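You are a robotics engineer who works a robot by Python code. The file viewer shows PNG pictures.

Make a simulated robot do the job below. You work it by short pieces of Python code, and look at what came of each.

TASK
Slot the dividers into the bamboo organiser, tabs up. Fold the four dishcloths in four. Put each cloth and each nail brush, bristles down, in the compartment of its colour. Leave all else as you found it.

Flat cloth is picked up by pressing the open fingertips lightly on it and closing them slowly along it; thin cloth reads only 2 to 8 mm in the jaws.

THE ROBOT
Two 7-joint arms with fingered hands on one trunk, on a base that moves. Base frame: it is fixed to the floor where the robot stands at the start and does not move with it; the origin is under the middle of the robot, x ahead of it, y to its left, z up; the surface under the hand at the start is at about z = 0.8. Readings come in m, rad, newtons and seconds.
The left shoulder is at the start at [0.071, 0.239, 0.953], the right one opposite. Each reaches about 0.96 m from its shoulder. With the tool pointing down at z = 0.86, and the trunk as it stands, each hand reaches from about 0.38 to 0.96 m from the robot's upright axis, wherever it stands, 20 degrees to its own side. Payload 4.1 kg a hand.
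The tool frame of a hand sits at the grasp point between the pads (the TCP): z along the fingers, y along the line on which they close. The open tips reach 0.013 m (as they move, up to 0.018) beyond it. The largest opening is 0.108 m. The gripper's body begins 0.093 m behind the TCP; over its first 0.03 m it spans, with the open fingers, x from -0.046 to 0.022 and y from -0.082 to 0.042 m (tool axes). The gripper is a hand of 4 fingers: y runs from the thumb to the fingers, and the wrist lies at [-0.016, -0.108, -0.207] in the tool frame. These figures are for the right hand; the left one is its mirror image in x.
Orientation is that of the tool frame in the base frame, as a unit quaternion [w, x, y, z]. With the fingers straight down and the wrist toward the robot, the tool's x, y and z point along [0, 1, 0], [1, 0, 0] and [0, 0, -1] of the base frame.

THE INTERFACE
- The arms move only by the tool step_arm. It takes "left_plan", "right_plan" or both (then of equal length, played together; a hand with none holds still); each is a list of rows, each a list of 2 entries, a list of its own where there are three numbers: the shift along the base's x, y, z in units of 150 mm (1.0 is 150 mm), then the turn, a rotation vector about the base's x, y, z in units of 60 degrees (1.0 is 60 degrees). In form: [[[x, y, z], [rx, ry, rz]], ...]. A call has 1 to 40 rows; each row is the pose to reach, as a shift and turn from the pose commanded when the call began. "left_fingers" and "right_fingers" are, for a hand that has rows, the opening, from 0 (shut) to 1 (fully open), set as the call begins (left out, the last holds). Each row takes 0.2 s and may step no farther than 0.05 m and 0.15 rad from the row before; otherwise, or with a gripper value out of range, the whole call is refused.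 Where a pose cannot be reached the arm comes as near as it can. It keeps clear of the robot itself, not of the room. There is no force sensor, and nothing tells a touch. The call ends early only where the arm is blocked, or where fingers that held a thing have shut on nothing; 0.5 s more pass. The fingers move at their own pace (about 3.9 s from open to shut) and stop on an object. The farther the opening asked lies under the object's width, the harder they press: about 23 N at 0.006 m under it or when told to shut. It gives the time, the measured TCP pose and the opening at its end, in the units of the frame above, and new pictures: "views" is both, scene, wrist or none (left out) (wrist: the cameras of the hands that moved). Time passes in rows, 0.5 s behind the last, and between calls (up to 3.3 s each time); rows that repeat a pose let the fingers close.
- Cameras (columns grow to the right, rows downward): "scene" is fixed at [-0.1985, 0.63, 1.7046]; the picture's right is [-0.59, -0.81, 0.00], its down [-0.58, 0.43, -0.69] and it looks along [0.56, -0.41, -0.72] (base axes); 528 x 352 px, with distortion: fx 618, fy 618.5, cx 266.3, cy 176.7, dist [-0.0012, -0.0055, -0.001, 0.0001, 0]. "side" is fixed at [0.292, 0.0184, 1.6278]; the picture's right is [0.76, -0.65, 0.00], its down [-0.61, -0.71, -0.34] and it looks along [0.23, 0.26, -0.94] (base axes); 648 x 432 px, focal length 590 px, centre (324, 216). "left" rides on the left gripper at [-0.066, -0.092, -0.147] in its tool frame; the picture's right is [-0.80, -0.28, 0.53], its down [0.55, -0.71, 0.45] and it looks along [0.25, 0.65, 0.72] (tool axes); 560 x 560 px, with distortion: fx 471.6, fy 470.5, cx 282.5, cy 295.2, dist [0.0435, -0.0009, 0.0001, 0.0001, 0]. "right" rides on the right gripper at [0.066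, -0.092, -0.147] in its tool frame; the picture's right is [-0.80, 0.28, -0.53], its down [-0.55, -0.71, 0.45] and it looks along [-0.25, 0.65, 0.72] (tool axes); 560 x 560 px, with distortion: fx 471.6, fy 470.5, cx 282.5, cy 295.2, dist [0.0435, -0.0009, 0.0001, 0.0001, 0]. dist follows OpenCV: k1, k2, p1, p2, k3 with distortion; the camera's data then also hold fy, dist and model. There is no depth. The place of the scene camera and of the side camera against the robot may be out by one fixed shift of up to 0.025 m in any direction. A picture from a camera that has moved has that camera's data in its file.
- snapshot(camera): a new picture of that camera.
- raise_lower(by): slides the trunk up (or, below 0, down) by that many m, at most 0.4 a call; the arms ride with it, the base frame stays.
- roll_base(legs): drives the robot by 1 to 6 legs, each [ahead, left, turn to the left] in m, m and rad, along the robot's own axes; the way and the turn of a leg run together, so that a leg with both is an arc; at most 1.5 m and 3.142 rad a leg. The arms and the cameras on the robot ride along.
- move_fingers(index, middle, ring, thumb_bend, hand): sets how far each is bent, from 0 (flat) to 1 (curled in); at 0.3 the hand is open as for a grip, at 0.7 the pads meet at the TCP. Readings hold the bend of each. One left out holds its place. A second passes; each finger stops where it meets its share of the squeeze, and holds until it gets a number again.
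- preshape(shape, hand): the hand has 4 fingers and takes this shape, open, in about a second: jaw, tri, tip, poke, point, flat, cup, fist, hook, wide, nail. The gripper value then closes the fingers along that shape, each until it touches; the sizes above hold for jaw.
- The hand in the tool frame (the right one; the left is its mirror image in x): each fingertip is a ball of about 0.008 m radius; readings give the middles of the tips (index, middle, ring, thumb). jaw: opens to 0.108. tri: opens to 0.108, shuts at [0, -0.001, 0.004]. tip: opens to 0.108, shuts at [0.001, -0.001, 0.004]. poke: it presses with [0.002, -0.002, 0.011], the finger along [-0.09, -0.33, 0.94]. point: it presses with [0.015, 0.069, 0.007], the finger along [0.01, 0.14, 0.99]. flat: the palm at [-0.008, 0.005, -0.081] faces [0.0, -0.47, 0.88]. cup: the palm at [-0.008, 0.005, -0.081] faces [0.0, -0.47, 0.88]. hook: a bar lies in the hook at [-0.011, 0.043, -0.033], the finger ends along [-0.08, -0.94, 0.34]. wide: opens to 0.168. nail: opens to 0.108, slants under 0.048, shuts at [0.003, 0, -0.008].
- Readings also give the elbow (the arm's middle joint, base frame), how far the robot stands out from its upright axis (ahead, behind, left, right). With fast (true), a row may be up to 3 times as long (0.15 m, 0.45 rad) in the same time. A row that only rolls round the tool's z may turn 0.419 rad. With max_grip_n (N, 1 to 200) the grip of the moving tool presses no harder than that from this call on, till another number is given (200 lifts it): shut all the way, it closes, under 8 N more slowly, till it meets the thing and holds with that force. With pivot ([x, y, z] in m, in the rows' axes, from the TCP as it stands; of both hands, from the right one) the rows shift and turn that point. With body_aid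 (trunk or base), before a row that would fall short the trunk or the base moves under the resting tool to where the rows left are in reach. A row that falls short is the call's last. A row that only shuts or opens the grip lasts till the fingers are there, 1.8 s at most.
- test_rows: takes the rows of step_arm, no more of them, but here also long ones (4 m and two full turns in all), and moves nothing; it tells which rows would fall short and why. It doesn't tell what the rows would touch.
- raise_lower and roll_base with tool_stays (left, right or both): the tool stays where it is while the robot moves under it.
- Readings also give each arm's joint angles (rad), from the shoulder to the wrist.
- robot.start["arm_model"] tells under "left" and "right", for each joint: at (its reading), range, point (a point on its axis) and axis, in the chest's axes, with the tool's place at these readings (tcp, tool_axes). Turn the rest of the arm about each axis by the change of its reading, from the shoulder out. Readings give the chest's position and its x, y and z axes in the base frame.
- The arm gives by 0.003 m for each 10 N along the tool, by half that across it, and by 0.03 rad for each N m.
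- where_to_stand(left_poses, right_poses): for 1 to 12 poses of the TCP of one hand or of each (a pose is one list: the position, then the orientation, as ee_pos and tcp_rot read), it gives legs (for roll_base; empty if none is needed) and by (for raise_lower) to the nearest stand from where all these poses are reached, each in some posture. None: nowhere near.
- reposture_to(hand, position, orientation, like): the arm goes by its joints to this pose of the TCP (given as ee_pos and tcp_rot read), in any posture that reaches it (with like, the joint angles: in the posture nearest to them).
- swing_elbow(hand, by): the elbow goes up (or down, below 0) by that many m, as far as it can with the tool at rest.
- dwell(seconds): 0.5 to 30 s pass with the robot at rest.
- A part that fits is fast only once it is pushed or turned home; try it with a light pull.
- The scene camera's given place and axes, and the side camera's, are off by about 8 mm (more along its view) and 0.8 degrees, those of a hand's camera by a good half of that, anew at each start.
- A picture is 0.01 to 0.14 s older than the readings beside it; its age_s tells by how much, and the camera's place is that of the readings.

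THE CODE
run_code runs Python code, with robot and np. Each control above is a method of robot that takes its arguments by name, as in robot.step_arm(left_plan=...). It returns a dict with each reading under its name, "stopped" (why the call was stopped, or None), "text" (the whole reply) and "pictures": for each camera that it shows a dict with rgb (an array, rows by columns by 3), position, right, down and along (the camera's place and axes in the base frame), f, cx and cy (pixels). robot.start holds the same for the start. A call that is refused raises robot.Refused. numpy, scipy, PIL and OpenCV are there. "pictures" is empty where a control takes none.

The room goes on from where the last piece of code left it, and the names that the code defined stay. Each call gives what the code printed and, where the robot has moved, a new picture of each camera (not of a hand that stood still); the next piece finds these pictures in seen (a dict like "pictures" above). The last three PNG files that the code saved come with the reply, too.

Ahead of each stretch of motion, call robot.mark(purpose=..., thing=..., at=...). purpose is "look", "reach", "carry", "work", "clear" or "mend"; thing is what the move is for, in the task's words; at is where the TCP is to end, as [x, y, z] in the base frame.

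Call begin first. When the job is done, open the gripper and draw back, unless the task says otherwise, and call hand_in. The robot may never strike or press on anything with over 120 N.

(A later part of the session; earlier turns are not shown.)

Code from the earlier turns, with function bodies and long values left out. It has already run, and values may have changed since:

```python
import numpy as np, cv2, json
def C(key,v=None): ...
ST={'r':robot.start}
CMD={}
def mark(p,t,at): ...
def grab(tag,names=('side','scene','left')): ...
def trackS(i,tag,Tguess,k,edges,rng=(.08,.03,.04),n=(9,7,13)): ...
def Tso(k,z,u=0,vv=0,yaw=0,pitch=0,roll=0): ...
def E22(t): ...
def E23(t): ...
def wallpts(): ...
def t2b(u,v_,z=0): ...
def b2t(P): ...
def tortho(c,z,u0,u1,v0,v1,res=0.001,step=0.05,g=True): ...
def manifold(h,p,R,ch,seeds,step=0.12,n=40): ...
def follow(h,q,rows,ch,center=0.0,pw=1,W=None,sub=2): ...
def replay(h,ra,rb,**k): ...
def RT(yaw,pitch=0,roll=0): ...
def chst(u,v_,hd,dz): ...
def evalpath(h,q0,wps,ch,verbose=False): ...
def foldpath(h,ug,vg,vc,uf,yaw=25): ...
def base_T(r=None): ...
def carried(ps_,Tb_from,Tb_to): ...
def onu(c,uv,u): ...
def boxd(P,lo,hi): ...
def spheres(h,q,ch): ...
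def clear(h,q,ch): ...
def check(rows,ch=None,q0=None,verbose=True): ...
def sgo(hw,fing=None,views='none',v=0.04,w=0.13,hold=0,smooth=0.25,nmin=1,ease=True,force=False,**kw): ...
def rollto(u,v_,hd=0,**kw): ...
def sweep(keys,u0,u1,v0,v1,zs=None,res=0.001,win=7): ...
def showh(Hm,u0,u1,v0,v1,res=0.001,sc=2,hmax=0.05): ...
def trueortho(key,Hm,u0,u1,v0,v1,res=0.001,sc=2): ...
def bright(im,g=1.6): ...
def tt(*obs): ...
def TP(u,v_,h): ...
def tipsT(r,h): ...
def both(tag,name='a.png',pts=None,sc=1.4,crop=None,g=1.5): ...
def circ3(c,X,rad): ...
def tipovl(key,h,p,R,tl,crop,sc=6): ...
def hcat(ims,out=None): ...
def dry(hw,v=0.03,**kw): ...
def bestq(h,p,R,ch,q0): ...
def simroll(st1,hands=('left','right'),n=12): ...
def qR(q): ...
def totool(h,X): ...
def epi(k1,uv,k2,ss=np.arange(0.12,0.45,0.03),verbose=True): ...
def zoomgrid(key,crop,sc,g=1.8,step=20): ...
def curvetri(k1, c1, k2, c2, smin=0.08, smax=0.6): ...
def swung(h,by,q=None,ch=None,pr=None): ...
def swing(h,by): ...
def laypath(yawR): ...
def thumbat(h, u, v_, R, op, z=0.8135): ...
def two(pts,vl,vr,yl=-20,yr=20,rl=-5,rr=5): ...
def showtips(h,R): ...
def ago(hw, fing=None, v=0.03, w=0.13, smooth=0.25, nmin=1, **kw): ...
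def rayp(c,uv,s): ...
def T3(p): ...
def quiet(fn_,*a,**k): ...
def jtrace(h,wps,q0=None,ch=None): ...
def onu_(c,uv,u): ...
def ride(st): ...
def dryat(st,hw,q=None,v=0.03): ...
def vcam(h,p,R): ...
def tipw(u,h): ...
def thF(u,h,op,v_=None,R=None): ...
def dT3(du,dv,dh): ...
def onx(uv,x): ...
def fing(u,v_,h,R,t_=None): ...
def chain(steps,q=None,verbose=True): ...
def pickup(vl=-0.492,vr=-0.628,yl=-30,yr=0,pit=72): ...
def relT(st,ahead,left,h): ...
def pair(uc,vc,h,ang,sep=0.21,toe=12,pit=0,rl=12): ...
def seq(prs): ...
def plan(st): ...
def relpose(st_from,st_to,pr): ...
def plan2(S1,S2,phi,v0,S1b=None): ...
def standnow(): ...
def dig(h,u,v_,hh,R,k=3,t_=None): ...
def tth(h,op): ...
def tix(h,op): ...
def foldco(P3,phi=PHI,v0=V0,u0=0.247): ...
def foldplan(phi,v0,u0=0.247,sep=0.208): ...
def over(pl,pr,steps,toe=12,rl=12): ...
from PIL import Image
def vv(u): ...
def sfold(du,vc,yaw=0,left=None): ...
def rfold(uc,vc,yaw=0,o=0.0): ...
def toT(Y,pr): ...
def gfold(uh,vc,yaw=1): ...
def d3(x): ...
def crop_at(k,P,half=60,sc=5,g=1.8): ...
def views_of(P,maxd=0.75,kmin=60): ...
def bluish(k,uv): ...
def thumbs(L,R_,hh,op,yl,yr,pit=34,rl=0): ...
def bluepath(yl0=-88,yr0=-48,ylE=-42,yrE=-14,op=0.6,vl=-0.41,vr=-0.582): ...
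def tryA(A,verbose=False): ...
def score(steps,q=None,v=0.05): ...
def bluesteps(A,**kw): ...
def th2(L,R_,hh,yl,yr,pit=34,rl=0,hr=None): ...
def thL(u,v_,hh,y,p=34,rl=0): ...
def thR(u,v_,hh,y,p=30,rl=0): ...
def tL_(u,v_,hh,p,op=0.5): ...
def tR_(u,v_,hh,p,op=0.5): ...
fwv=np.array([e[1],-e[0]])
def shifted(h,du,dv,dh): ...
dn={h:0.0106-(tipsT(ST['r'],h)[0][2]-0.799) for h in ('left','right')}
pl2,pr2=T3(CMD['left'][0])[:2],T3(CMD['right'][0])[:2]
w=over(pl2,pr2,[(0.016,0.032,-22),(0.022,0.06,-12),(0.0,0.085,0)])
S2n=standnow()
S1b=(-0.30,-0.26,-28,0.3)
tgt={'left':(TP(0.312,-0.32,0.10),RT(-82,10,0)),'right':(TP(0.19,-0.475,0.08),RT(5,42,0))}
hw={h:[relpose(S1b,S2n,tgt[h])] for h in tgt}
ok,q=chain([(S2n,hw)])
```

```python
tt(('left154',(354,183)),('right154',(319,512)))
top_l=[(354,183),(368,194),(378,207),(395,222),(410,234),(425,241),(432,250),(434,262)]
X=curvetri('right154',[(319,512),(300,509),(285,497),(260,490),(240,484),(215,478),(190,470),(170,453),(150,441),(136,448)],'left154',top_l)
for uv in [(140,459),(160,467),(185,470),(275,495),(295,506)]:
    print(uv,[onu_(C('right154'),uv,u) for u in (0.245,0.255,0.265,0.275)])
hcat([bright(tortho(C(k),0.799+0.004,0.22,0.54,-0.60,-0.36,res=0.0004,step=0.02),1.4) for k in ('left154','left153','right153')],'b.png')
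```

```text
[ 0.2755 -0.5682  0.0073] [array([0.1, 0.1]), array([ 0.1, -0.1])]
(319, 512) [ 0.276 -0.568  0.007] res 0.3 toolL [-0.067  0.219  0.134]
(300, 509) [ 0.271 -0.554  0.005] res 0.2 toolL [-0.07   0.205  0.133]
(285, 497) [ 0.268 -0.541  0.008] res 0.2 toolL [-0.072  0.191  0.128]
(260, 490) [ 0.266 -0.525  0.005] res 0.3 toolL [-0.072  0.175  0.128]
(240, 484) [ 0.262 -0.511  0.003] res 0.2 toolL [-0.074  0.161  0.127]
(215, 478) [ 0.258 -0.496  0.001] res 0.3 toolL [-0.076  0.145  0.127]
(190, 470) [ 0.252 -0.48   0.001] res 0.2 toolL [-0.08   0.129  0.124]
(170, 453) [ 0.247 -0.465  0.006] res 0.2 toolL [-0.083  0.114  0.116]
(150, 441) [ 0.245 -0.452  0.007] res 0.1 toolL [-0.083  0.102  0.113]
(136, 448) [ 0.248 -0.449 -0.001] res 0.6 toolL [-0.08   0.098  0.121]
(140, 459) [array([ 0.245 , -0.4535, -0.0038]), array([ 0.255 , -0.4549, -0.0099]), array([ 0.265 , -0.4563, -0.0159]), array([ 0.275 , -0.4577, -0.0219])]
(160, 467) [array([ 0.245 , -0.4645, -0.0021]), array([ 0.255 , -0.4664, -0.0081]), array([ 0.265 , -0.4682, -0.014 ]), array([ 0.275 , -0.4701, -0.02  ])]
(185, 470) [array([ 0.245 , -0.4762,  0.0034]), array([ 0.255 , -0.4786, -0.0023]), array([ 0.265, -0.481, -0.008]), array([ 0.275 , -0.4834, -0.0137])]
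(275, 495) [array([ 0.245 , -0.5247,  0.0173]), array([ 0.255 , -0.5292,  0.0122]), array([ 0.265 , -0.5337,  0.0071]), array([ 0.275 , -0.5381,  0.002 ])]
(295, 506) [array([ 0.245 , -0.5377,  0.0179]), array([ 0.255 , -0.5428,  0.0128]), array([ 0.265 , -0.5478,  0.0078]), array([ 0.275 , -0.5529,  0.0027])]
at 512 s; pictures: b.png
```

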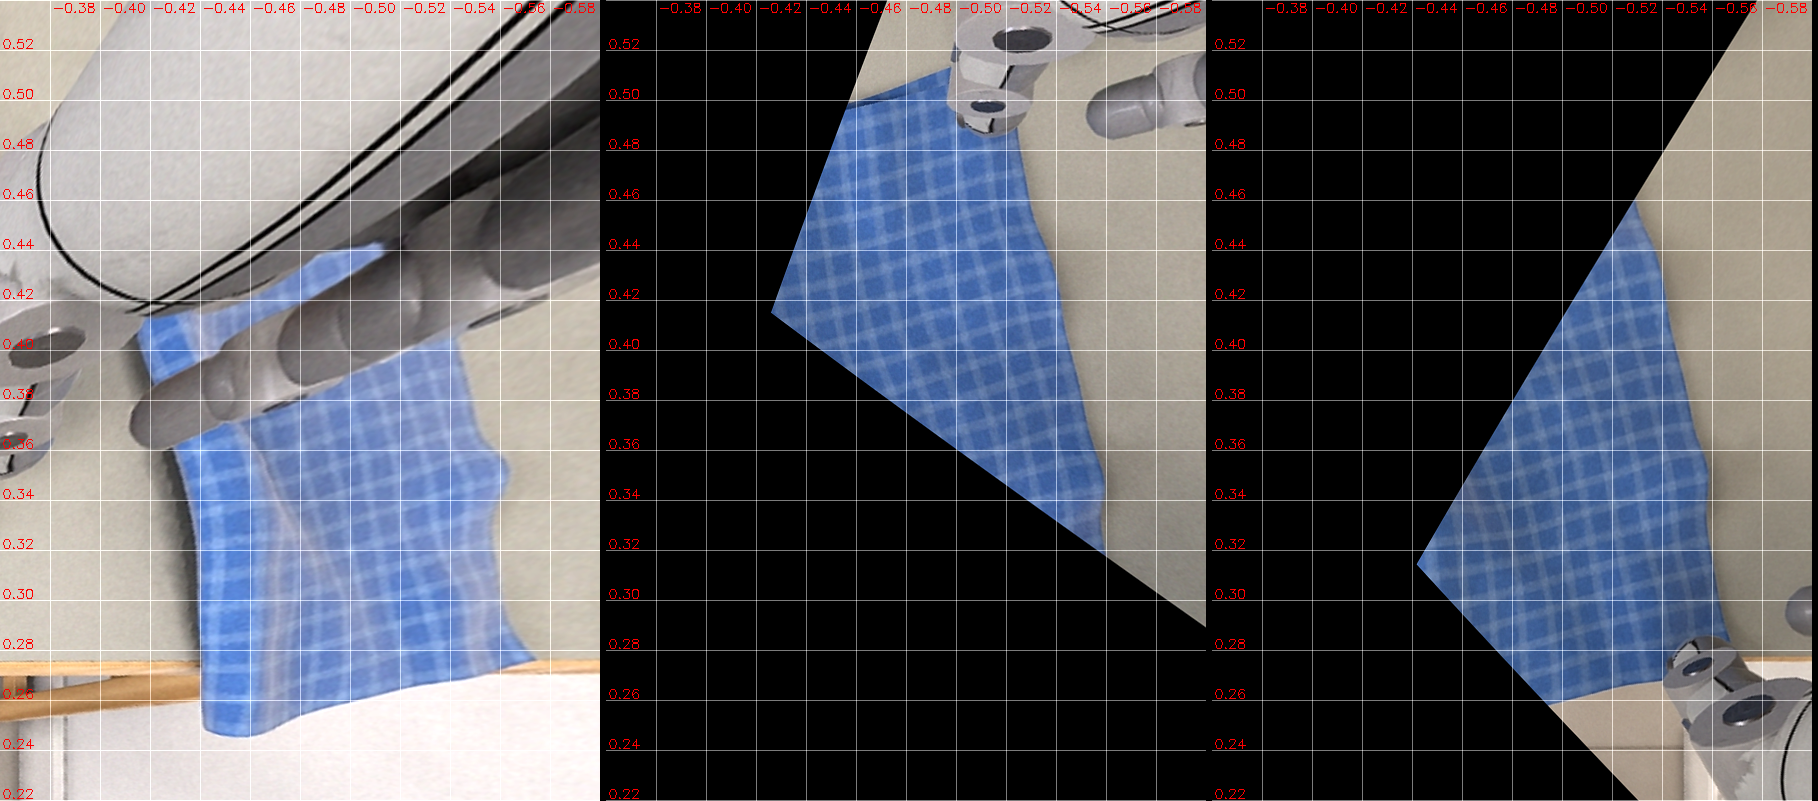

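```python
h='right'; yw=12; vF=-0.498
def vv(u): return vF+(u-0.265)*np.tan(np.radians(yw))
hw={h:[dig(h,0.200,vv(0.200),-0.002,RT(yw,52,0),t_=tth(h,0.5)),
       dig(h,0.235,vv(0.235),-0.024,RT(yw,60,0),t_=tth(h,0.5)),
       dig(h,0.264,vv(0.264),-0.022,RT(yw,60,0),t_=tth(h,0.5))+(0.015,)]}
s1=dig(h,0.294,vv(0.294),0.0125,RT(yw,28,0),t_=tix(h,0.17)); s2_=dig(h,0.294,vv(0.294),0.0125,RT(yw,15,0),t_=tix(h,0.12)); s3=dig(h,0.292,vv(0.292),0.0128,RT(yw,10,0),t_=tix(h,0.02))
for s,op in ((s1,0.17),(s2_,0.12),(s3,0.02)): print(T3(s[0]+s[1]@np.array(tth(h,op))))
ok,q=dry({h:hw[h]+[s1,s2_,s3]})
```

```text
[ 0.264 -0.499 -0.003]
[ 0.266 -0.499  0.006]
[ 0.273 -0.496  0.01 ]
right err 0.0 jm 0.26 {'side': 0.012, 'table': 0.049} qend [ 1.33  0.5  -1.99  1.6   0.02 -0.57  1.85] elb [-0.05 -0.75  1.18]
arm-arm 0.143 OK
at 512 s; pictures: none, as the robot has not moved
```

```python
def Fpath(yw,vF,ax=12):
    vv=lambda u: vF+(u-0.265)*np.tan(np.radians(yw))
    a=[dig(h,0.200,vv(0.200),-0.002,RT(yw,52,0),t_=tth(h,0.5)),dig(h,0.235,vv(0.235),-0.024,RT(yw,60,0),t_=tth(h,0.5)),dig(h,0.264,vv(0.264),-0.022,RT(yw,60,0),t_=tth(h,0.5))+(0.015,)]
    s=[dig(h,0.294,vv(0.294),0.0125,RT(yw,28,0),t_=tix(h,0.17)),dig(h,0.294,vv(0.294),0.0125,RT(yw,15,0),t_=tix(h,0.12)),dig(h,0.292,vv(0.292),0.0128,RT(yw,10,0),t_=tix(h,0.02))]
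    return a,s
for yw in (12,8,4):
    a,s=Fpath(yw,-0.498); print(yw); dry({h:a+s})
print(ST['r']['right_joint angles'],b2t(np.array(ST['r']['right_elbow'])))
```

```text
12
right err 0.0 jm 0.26 {'side': 0.012, 'table': 0.049} qend [ 1.33  0.5  -1.99  1.6   0.02 -0.57  1.85] elb [-0.05 -0.75  1.18]
arm-arm 0.143 OK
8
right err 0.0 jm 0.36 {'side': 0.014, 'table': 0.05} qend [ 1.27  0.5  -1.92  1.63  0.08 -0.66  1.76] elb [-0.05 -0.75  1.17]
arm-arm 0.144 OK
4
right err 0.0 jm 0.45 {'side': 0.015, 'table': 0.051} qend [ 1.21  0.5  -1.84  1.65  0.12 -0.76  1.7 ] elb [-0.06 -0.75  1.15]
arm-arm 0.144 OK
[0.888, 0.667, -1.758, 1.916, -0.812, -1.063, 1.974] [-0.1748 -0.7915  1.067 ]
at 512 s; pictures: none, as the robot has not moved
```

```python
a,s=Fpath(10,-0.498)
mark('reach','blue dishcloth',s[-1][0])
r=sgo({h:a},fing={'right':0.5},v=0.025,force=True)
grab('155',('left','right'))
print(tipsT(ST['r'],'right')[[0,3]]-[0,0,0.799])
hcat([zoomgrid('left155',(290,120,500,330),3,1.5),zoomgrid('right155',(130,280,400,540),2.5,1.7)],'a.png')
```

```text
right err 0.0 jm 0.3 {'side': 0.013, 'table': 0.048} qend [ 0.84  0.46 -1.7   1.2  -1.48 -0.96  2.7 ] elb [-0.14 -0.73  1.02]
arm-arm 0.189 OK
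right pos [ 0.3932 -0.4076  0.8095] err mm [-0.3 -1.5  0.1] rot err [ 0.002 -0.002  0.001] w 0.0534 bend [0.5, 0.93, 0.95, 0.51] q [0.852, 0.461, -1.728, 1.21, -1.466, -0.979, 2.697] elbow [0.051, -0.744, 1.025]
t 513.9 stopped None
[[ 0.2977 -0.4903  0.0393]
 [ 0.2634 -0.4995 -0.0211]]
at 514 s; pictures: scene, right, side, a.png
```

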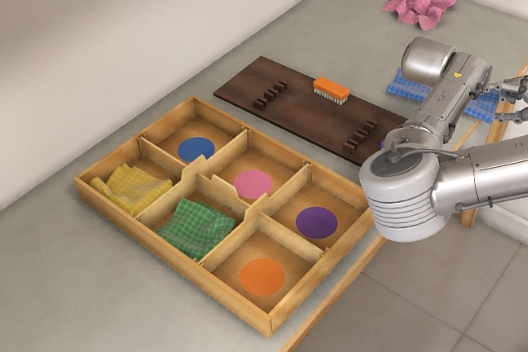

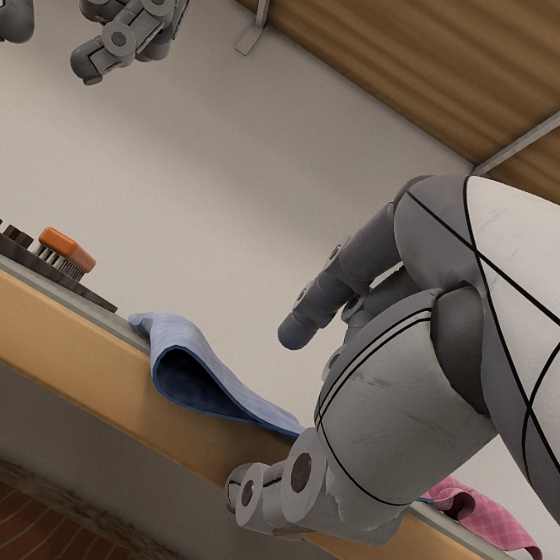

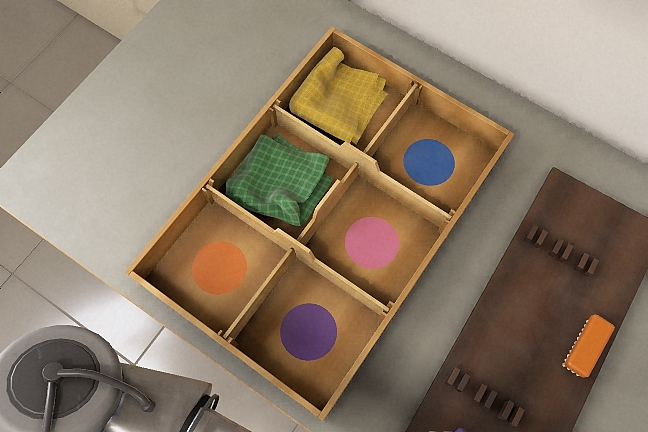

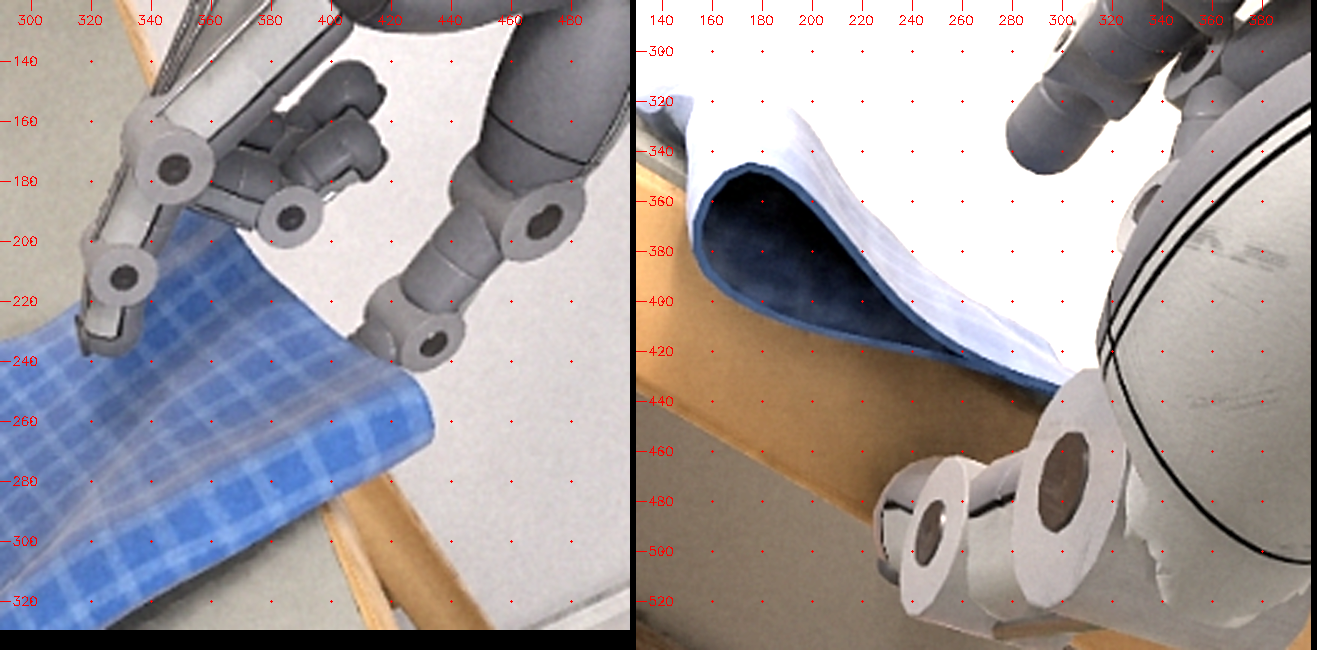

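```python
r=sgo({h:[s[0]]},fing={h:0.17},nmin=8,max_grip_n=10)
print(tipsT(ST['r'],'right')[[0,3]]-[0,0,0.799])
grab('156',('left','right'))
r=sgo({h:[s[1]]},fing={h:0.125},nmin=3)
print(tipsT(ST['r'],'right')[[0,3]]-[0,0,0.799])
grab('157',('left','right'))
Image.fromarray(np.vstack([hcat([zoomgrid('left'+k,(300,160,480,310),3.5,1.5),zoomgrid('right'+k,(130,320,380,470),3.5,1.9)]) for k in ('156','157')])).save('a.png')
```

```text
right err 0.0 jm 0.33 {'side': 0.038, 'table': 0.048} qend [ 1.03  0.55 -1.78  1.54 -0.57 -0.65  2.03] elb [-0.11 -0.77  1.09]
arm-arm 0.162 OK
right pos [ 0.3925 -0.4114  0.808 ] err mm [-1.1 -1.7  0.7] rot err [0.002 0.005 0.001] w 0.0133 bend [0.7, 0.98, 1.0, 0.65] q [1.052, 0.559, -1.806, 1.553, -0.579, -0.661, 2.065] elbow [0.087, -0.771, 1.099]
t 516.0 stopped None
[[ 0.2846 -0.4941  0.0105]
 [ 0.2652 -0.4984  0.0006]]
right err 0.0 jm 0.62 {'side': 0.038, 'table': 0.055} qend [ 1.25  0.52 -1.95  1.6  -0.14 -0.63  1.92] elb [-0.06 -0.76  1.16]
arm-arm 0.149 OK
right pos [ 0.3942 -0.4101  0.8116] err mm [-1.2 -1.3 -0.3] rot err [ 0.002 -0.001  0.003] w 0.0152 bend [0.65, 0.93, 0.95, 0.64] q [1.265, 0.525, -1.967, 1.618, -0.164, -0.637, 1.953] elbow [0.13, -0.749, 1.165]
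t 517.3 stopped None
[[ 0.2924 -0.4935  0.0132]
 [ 0.2644 -0.4989  0.0059]]
at 517 s; pictures: scene, right, side, a.png
```

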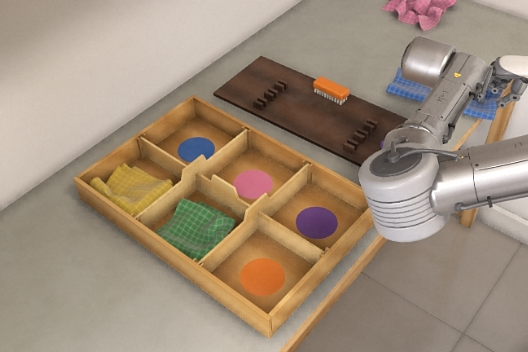

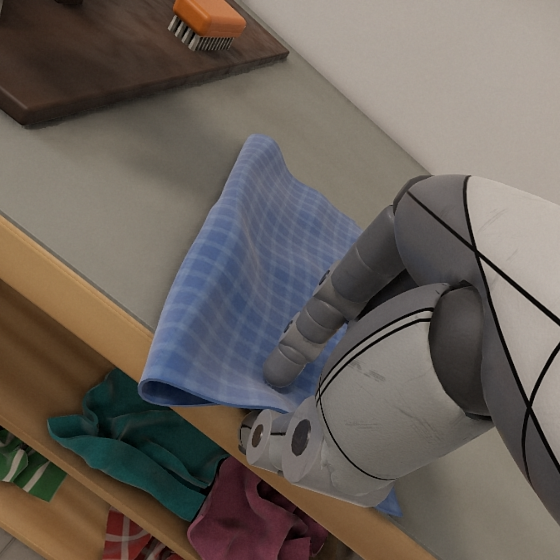

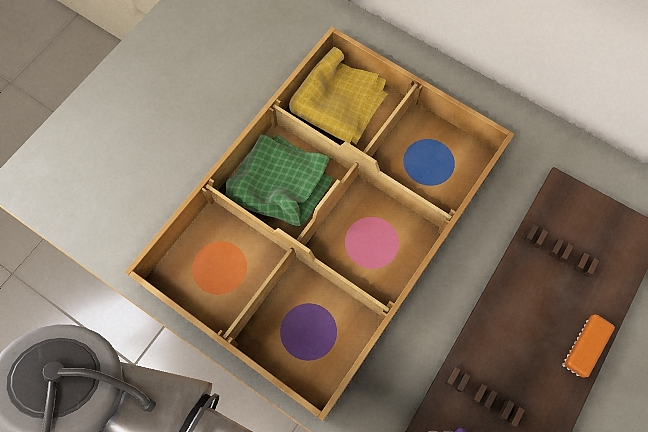

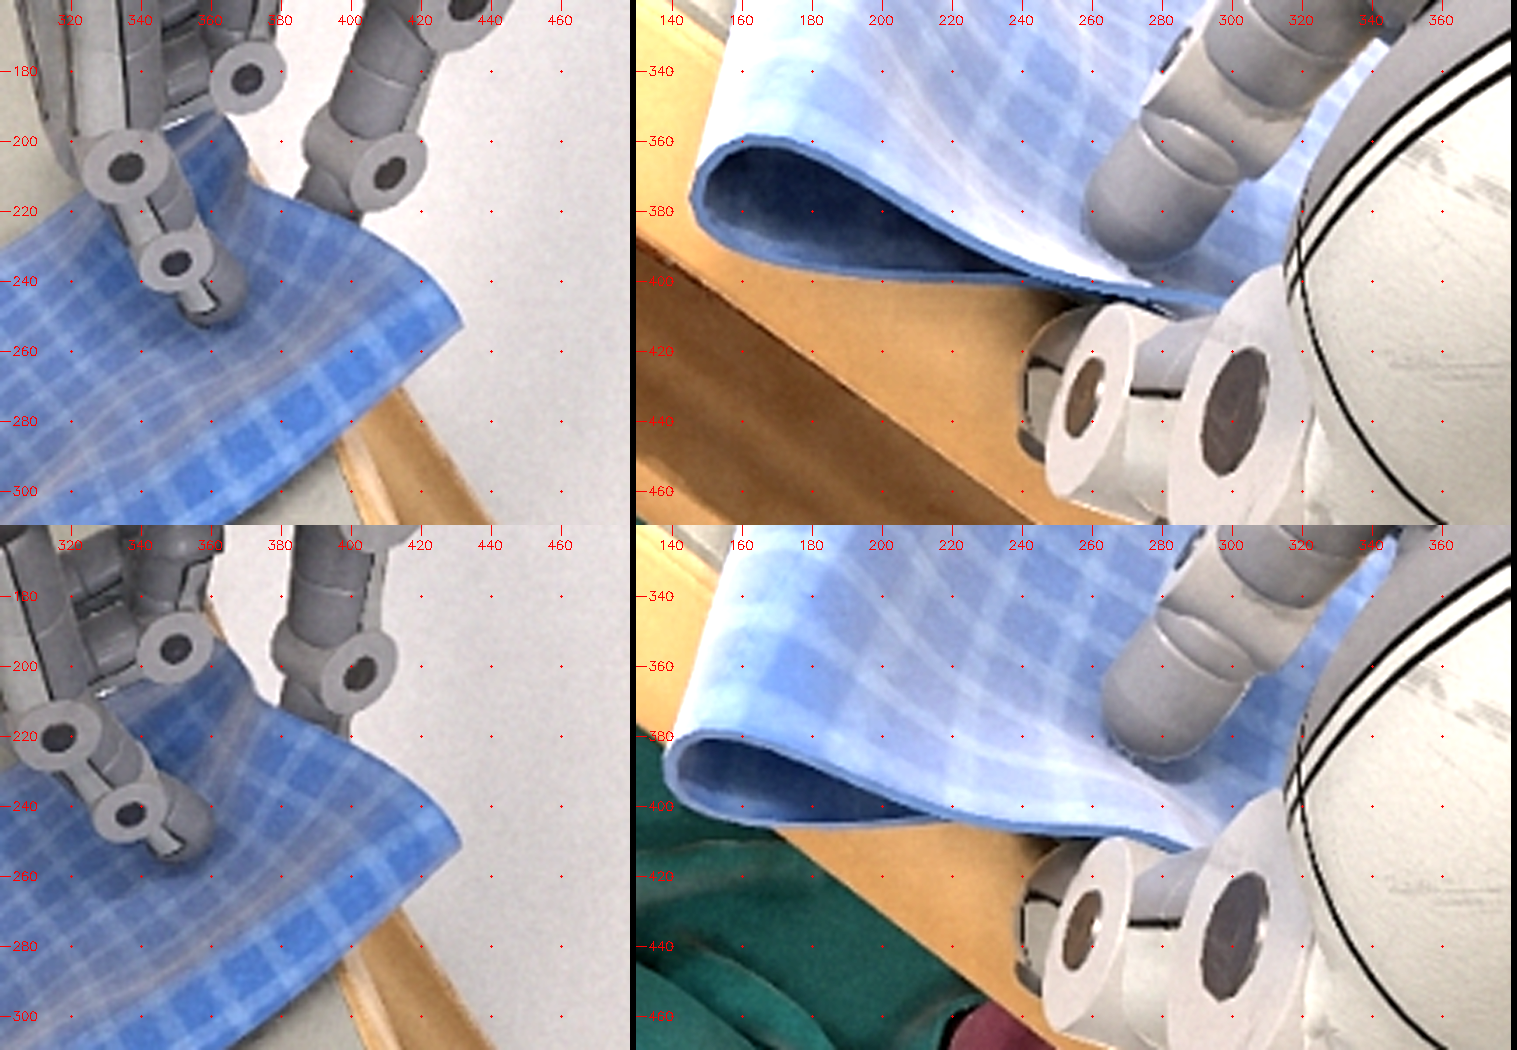

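```python
r=sgo({h:[s[2]]},fing={h:0.0},nmin=3,hold=2)
print(tipsT(ST['r'],'right')[[0,3]]-[0,0,0.799])
grab('158',('left','right'))
hcat([zoomgrid('left158',(300,160,480,310),4.5,1.5),zoomgrid('right158',(130,320,380,470),4.2,1.9)],'a.png')
```

```text
right err 0.0 jm 0.54 {'side': 0.051, 'table': 0.061} qend [ 1.35  0.49 -2.02  1.61  0.02 -0.6   1.89] elb [-0.04 -0.74  1.19]
arm-arm 0.143 OK
right pos [ 0.3974 -0.4091  0.8151] err mm [-1.  -1.7  0.6] rot err [ 0.004  0.    -0.003] w 0.0 bend [0.67, 0.93, 0.95, 0.7] q [1.354, 0.499, -2.025, 1.621, 0.007, -0.606, 1.915] elbow [0.145, -0.733, 1.193]
t 518.8 stopped None
[[ 0.2889 -0.4945  0.0129]
 [ 0.2727 -0.4969  0.0097]]
at 519 s; pictures: scene, right, side, a.png
```

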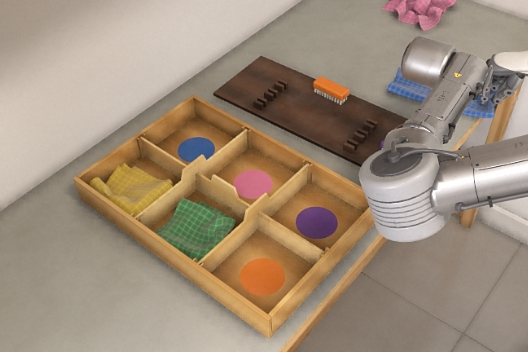

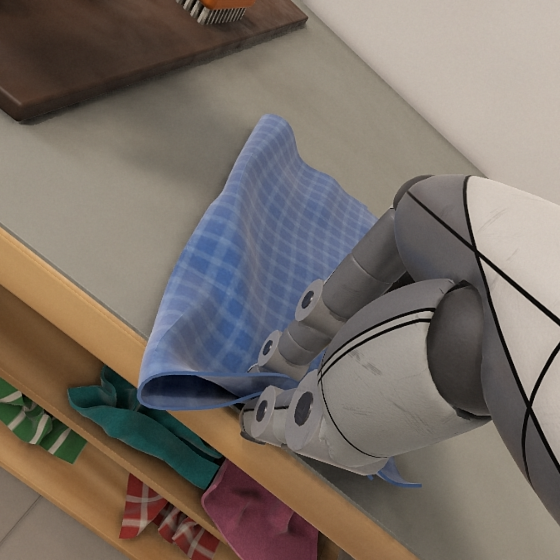

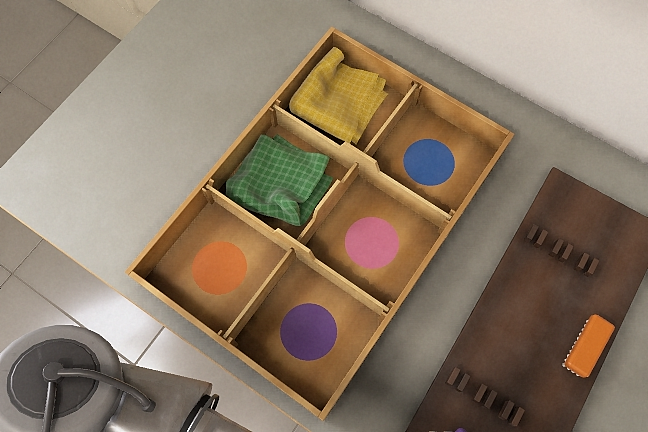

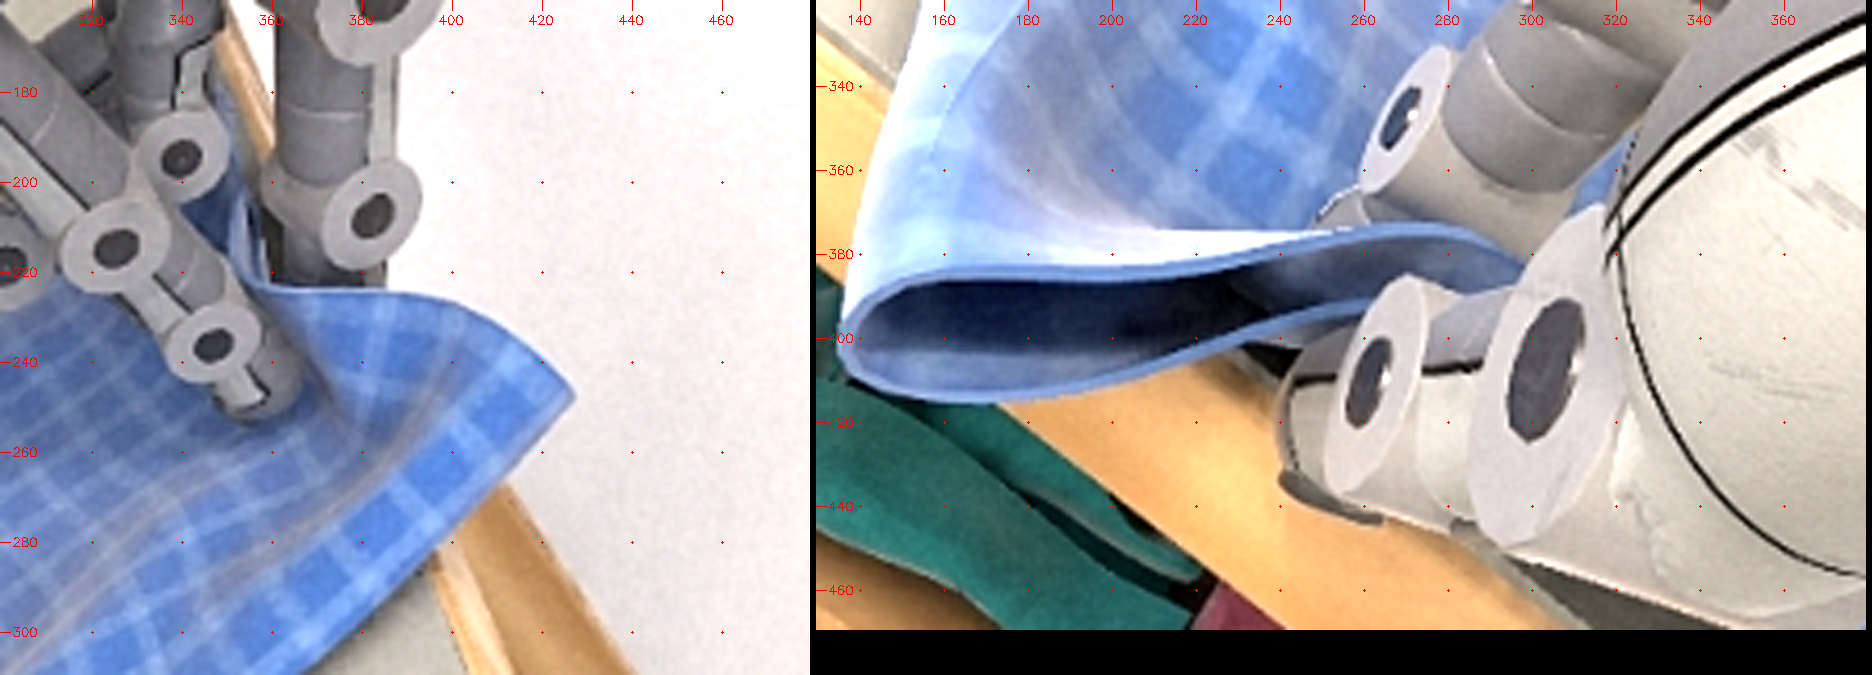

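```python
S1bn=standnow()
def gfold2(uh,v0,v1,yaw=1):
    bk,_=gfold(uh,v0,yaw)
    fw=[(TP(uh+du,v0+(v1-v0)*t,hh),RT(yaw,p,0)) for du,t,hh,p in [(-0.074,0.4,0.106,-18),(-0.044,0.8,0.083,-26),(-0.019,1,0.054,-28)]]
    return bk,fw
for S3,le in [((-0.03,0.145,-4,0.3),(0.44,-0.58)),((-0.04,0.15,0,0.3),(0.44,-0.58)),((-0.03,0.19,-8,0.3),(0.44,-0.58))]:
    print('=====',S3)
    lift={'right':[(TP(0.292,-0.494,0.06),RT(10,20,0)),(TP(0.325,-0.495,0.16),RT(4,28,0)),(TP(0.385,-0.52,0.255),RT(-8,28,0)),(TP(le[0],le[1],0.335),RT(-22,26,0))],
      'left':[(TP(0.32,-0.315,0.11),RT(-84,11,0)),(TP(0.35,-0.30,0.13),RT(-90,14,0)),(TP(0.40,-0.31,0.16),RT(-98,15,0)),(TP(0.47,-0.36,0.175),RT(-106,14,0))]}
    print([T3(relpose(S1bn,S3,lift[k][-1])[0]) for k in lift])
    bk,fw=gfold2(0.754,0.012,0.03)
    chain([(S1bn,lift),(S3,{'right':[(TP(0.745,0.015,0.335),RT(1,22,0)),(TP(0.75,0.012,0.245),RT(1,20,0))],'left':[(TP(0.68,0.24,0.17),RT(-86,3,0)),(TP(0.70,0.225,0.17),RT(-86,2,0))]}),(S3,{'right':bk+fw})])
```

```text
===== (-0.03, 0.145, -4, 0.3)
[array([0.773, 0.165, 0.334]), array([0.706, 0.377, 0.174])]
(-0.2943684479796053, -0.25558980189764685, -29.252589502035935, 0.3005000000000001) right err 0.0 jm 0.57 {'side': 0.034, 'table': 0.077} qend [ 1.72  0.51 -1.75  1.53  0.56 -1.02  1.79] elb [-0.02 -0.71  1.34]
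     left err 0.0 jm 0.4 {} qend [ 0.93  0.92 -0.68  1.26  1.96 -1.21 -1.06] elb [ 0.26 -0.    1.16]
     arm-arm 0.145 OK
(-0.03, 0.145, -4, 0.3) right err 0.0 jm 0.75 {'shelf': 0.022} qend [ 1.54  0.79 -1.78  1.7   0.44 -0.92  1.79] elb [ 0.38 -0.27  1.3 ]
     left err 0.0 jm 0.81 {} qend [ 1.11  0.72 -0.9   1.35  1.71 -1.17 -0.75] elb [0.42 0.52 1.17]
     arm-arm 0.134 OK
(-0.03, 0.145, -4, 0.3) right err 0.0 jm 0.49 {'back': 0.068, 'shelf': 0.061, 'table': 0.09, 'org': 0.01} qend [ 1.42  0.17 -1.7   0.52  1.76 -1.07  0.54] elb [ 0.42 -0.06  1.19]
     arm-arm 0.064 NOT OK
===== (-0.04, 0.15, 0, 0.3)
[array([0.759, 0.226, 0.334]), array([0.678, 0.432, 0.174])]
(-0.2943684479796053, -0.25558980189764685, -29.252589502035935, 0.3005000000000001) right err 0.0 jm 0.57 {'side': 0.034, 'table': 0.077} qend [ 1.72  0.51 -1.75  1.53  0.56 -1.02  1.79] elb [-0.02 -0.71  1.34]
     left err 0.0 jm 0.4 {} qend [ 0.93  0.92 -0.68  1.26  1.96 -1.21 -1.06] elb [ 0.26 -0.    1.16]
     arm-arm 0.145 OK
(-0.04, 0.15, 0, 0.3) right err 0.0 jm 0.71 {'shelf': 0.019} qend [ 1.52  0.89 -1.79  1.73  0.43 -0.92  1.8 ] elb [ 0.38 -0.27  1.31]
     left err 0.0 jm 0.8 {} qend [ 1.19  0.58 -0.92  1.18  1.72 -1.2  -0.83] elb [0.4  0.5  1.17]
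     arm-arm 0.134 OK
(-0.04, 0.15, 0, 0.3) right err 0.0 jm 0.66 {'back': 0.068, 'shelf': 0.057, 'table': 0.09, 'org': 0.01} qend [ 1.41  0.33 -1.74  0.69  1.76 -1.03  0.62] elb [ 0.43 -0.08  1.2 ]
     arm-arm 0.064 NOT OK
===== (-0.03, 0.19, -8, 0.3)
[array([0.772, 0.154, 0.334]), array([0.72 , 0.37 , 0.174])]
(-0.2943684479796053, -0.25558980189764685, -29.252589502035935, 0.3005000000000001) right err 0.0 jm 0.57 {'side': 0.034, 'table': 0.077} qend [ 1.72  0.51 -1.75  1.53  0.56 -1.02  1.79] elb [-0.02 -0.71  1.34]
     left err 0.0 jm 0.4 {} qend [ 0.93  0.92 -0.68  1.26  1.96 -1.21 -1.06] elb [ 0.26 -0.    1.16]
     arm-arm 0.145 OK
(-0.03, 0.19, -8, 0.3) right err 0.0 jm 0.79 {'shelf': 0.025} qend [ 1.54  0.78 -1.78  1.65  0.44 -0.83  1.74] elb [ 0.36 -0.25  1.3 ]
     left err 0.0 jm 0.81 {} qend [ 1.09  0.76 -0.91  1.42  1.68 -1.12 -0.65] elb [0.44 0.55 1.17]
     arm-arm 0.134 OK
(-0.03, 0.19, -8, 0.3) right err 0.0107 jm 0.31 {'back': 0.075, 'shelf': 0.076, 'table': 0.089, 'org': 0.009} qend [ 1.37  0.12 -1.49  0.43  1.57 -1.14  0.42] elb [ 0.4  -0.03  1.17]
     arm-arm 0.064 NOT OK
at 519 s; pictures: none, as the robot has not moved
```

```python
S3=(-0.035,0.148,-2,0.3)
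lift={'right':[(TP(0.292,-0.494,0.06),RT(10,22,0)),(TP(0.325,-0.495,0.16),RT(4,30,0)),(TP(0.385,-0.52,0.25),RT(-8,32,0)),(TP(0.43,-0.58,0.325),RT(-24,32,0))],
      'left':[(TP(0.32,-0.315,0.11),RT(-84,11,0)),(TP(0.35,-0.30,0.13),RT(-90,14,0)),(TP(0.40,-0.31,0.16),RT(-98,15,0)),(TP(0.46,-0.37,0.175),RT(-108,12,0))]}
ok,q=chain([(S1bn,lift),(S3,{'right':[(TP(0.745,0.012,0.325),RT(1,30,0))],'left':[(TP(0.68,0.24,0.17),RT(-86,3,0))]})])
if ok:
    mark('carry','blue dishcloth',lift['right'][-1][0])
    r=sgo(lift,v=0.03)
    grab('159',('left','right'))
    hcat([bright(C('left159')['rgb'],1.3),bright(C('right159')['rgb'],1.3)],'a.png')
```

```text
(-0.2943684479796053, -0.25558980189764685, -29.252589502035935, 0.3005000000000001) right err 0.0 jm 0.57 {'side': 0.032, 'table': 0.077} qend [ 1.63  0.52 -1.7   1.58  0.36 -1.14  1.86] elb [-0.02 -0.72  1.31]
     left err 0.0 jm 0.4 {} qend [ 0.95  0.91 -0.71  1.29  1.94 -1.22 -1.03] elb [ 0.26 -0.01  1.16]
     arm-arm 0.145 OK
(-0.035, 0.148, -2, 0.3) right err 0.0 jm 0.69 {'shelf': 0.036} qend [ 1.55  0.92 -1.71  1.82  0.3  -1.02  1.83] elb [ 0.37 -0.29  1.32]
     left err 0.0 jm 0.8 {} qend [ 1.1   0.72 -0.9   1.39  1.72 -1.16 -0.75] elb [0.4  0.54 1.17]
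     arm-arm 0.166 OK
right err 0.0 jm 0.57 {'side': 0.031, 'table': 0.072} qend [ 1.63  0.52 -1.7   1.58  0.36 -1.15  1.86] elb [-0.02 -0.72  1.31]
left err 0.0 jm 0.41 {} qend [ 0.95  0.92 -0.71  1.29  1.94 -1.22 -1.03] elb [ 0.26 -0.01  1.16]
arm-arm 0.144 OK
right pos [ 0.5622 -0.4532  1.1244] err mm [-0.4 -0.7  0.4] rot err [ 0.003  0.    -0.002] w 0.0 bend [0.69, 1.0, 1.0, 0.7] q [1.662, 0.532, -1.726, 1.607, 0.372, -1.147, 1.899] elbow [0.162, -0.707, 1.321]
left pos [ 0.5385 -0.243   0.9743] err mm [-0.1 -1.3  0.3] rot err [-0.001 -0.004 -0.001] w 0.0172 bend [0.62, 0.93, 0.95, 0.63] q [0.937, 0.92, -0.686, 1.323, 1.92, -1.22, -1.011] elbow [0.25, 0.058, 1.159]
t 522.8 stopped None
at 523 s; pictures: scene, right, left, side, a.png
```

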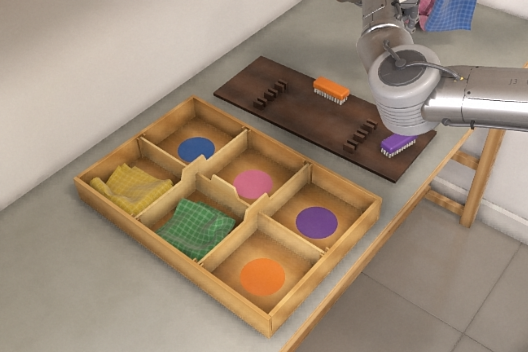

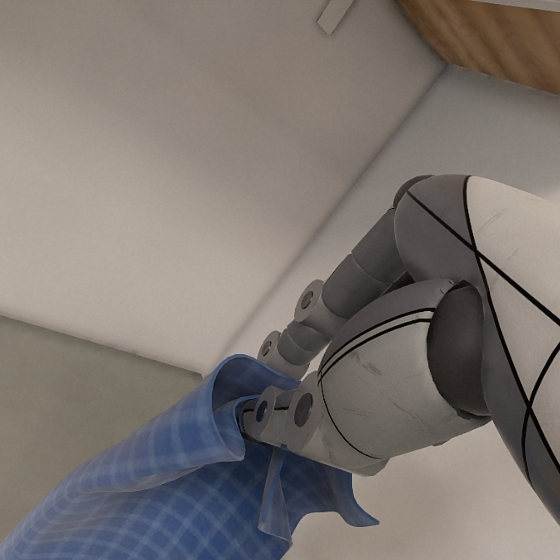

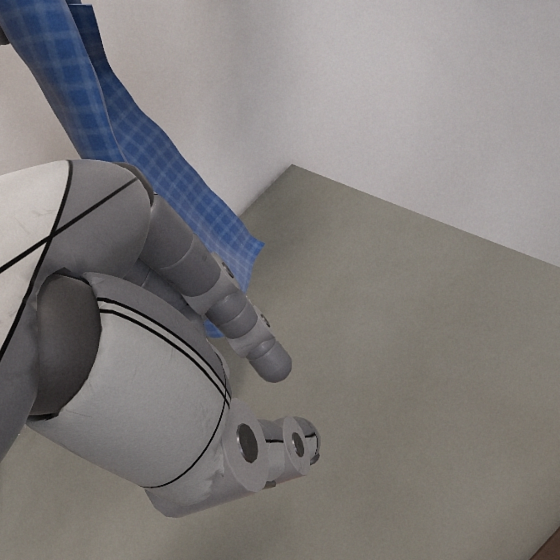

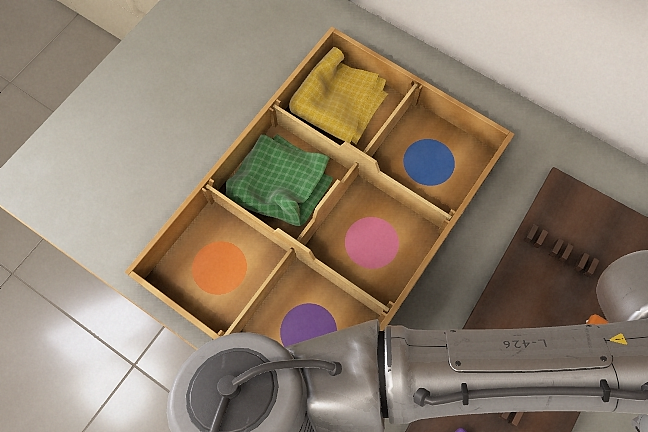

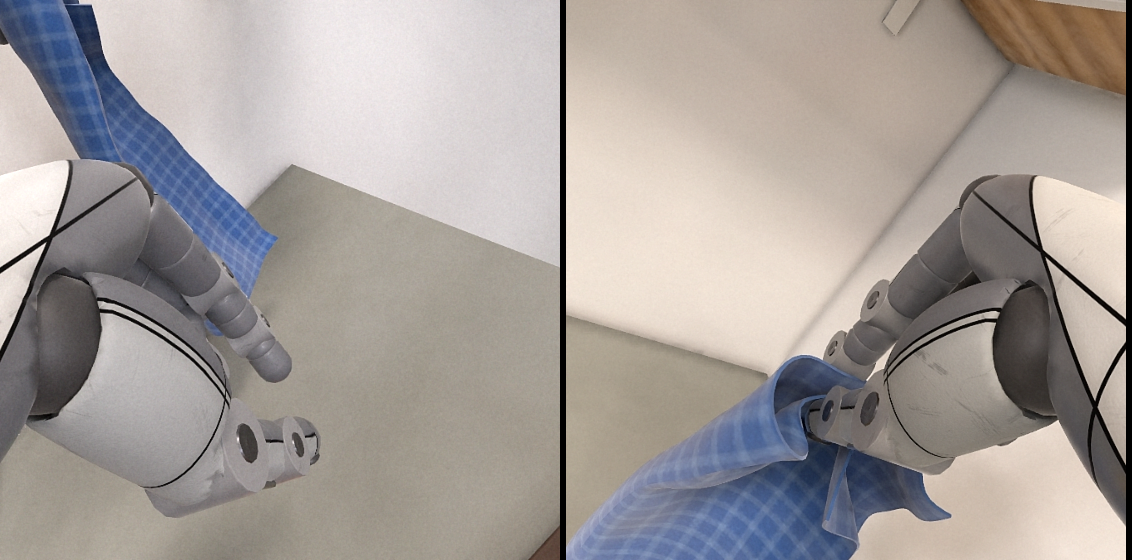

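```python
hcat([zoomgrid('right159',(170,330,400,560),4,2.0),zoomgrid('left159',(0,0,300,360),2.5,1.7)],'a.png')
```

```text
at 523 s; pictures: a.png
```

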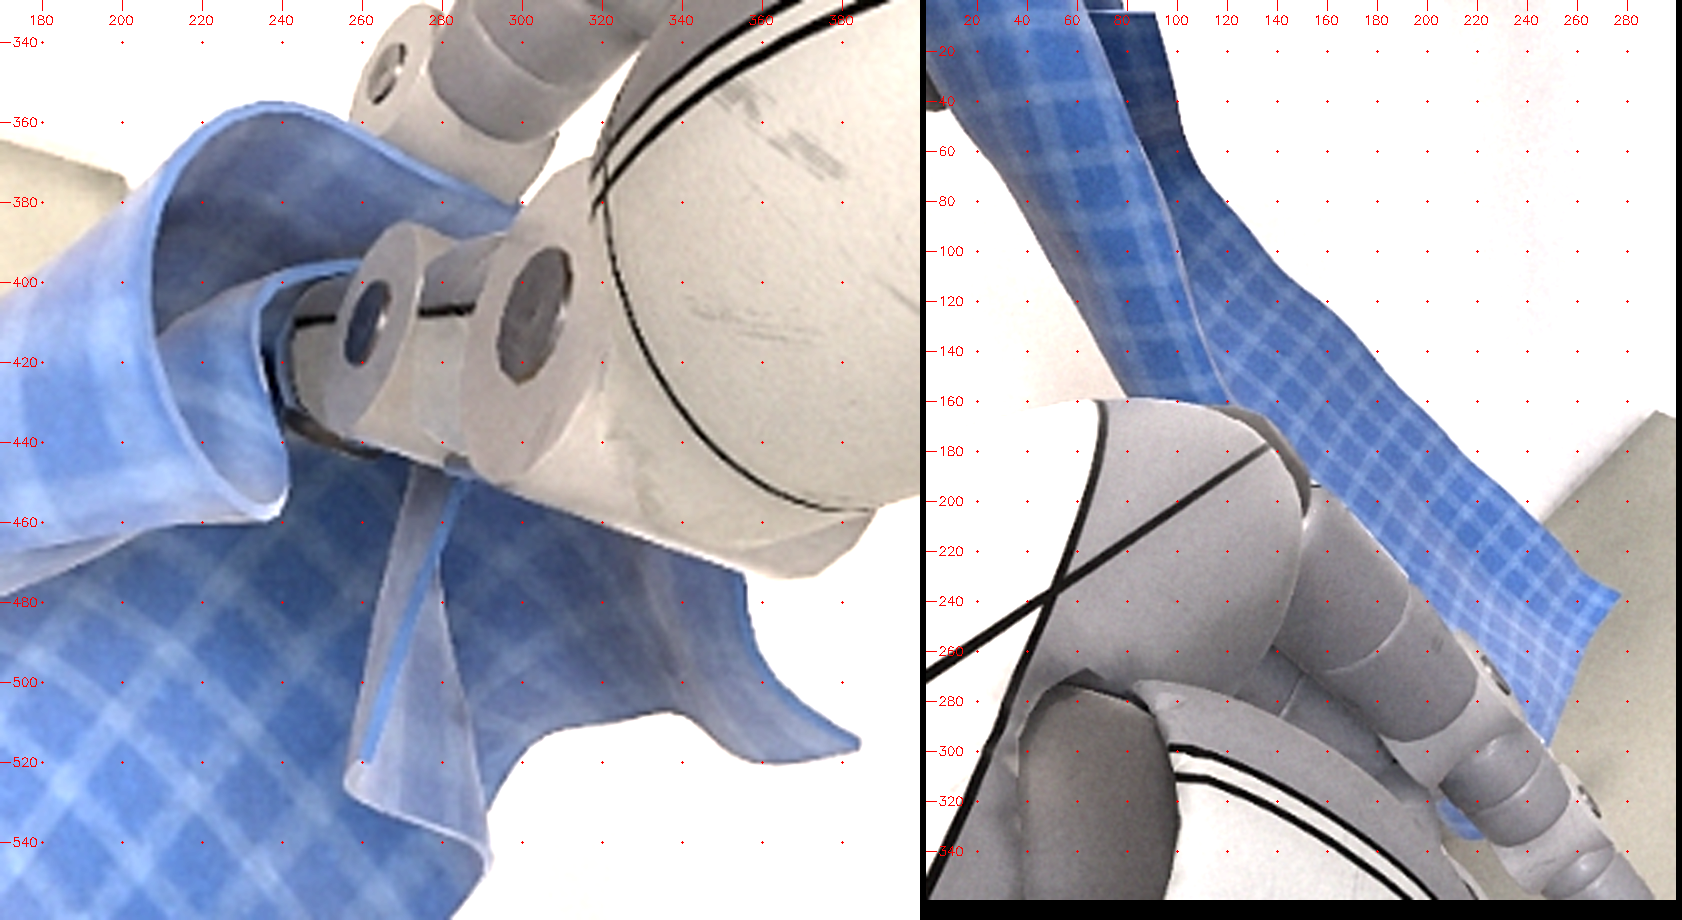

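```python
mark('carry','blue dishcloth',TP(0.745,0.012,0.325))
r=rollto(*S3[:3])
hw={'right':[(TP(0.745,0.012,0.322),RT(1,28,0))],'left':[(TP(0.69,0.235,0.17),RT(-86,3,0))]}
r=sgo(hw,v=0.025)
grab('160',('left','right','side','scene'))
hcat([zoomgrid('left160',(100,0,460,360),2.2,1.5),zoomgrid('side160',(360,10,520,190),4,1.4),zoomgrid('scene160',(100,10,260,200),4,1.4)],'a.png')
```

```text
base [-0.0402  0.15    0.    ] -2.0370942333218305 None [0.81, 0.29, 0.57, 0.35] L [0.6891 0.3915 0.9742] R [0.758  0.1915 1.124 ]
right err 0.0 jm 0.68 {'shelf': 0.029} qend [ 1.59  0.92 -1.74  1.83  0.35 -1.01  1.83] elb [ 0.37 -0.28  1.33]
left err 0.0 jm 0.79 {} qend [ 1.11  0.69 -0.88  1.35  1.7  -1.18 -0.76] elb [0.4  0.53 1.16]
arm-arm 0.165 OK
right pos [0.7175 0.2002 1.1212] err mm [-0.3  0.3  0.2] rot err [0.003 0.003 0.003] w 0.0 bend [0.68, 1.0, 1.0, 0.7] q [1.599, 0.929, -1.747, 1.841, 0.347, -1.007, 1.838] elbow [0.427, -0.183, 1.337]
left pos [0.6077 0.4012 0.97  ] err mm [-0.5 -0.6  1. ] rot err [-0.004 -0.002  0.   ] w 0.0172 bend [0.62, 0.93, 0.95, 0.63] q [1.105, 0.7, -0.88, 1.374, 1.703, -1.176, -0.749] elbow [0.25, 0.619, 1.164]
t 530.0 stopped None
at 531 s; pictures: scene, right, left, side, a.png
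```

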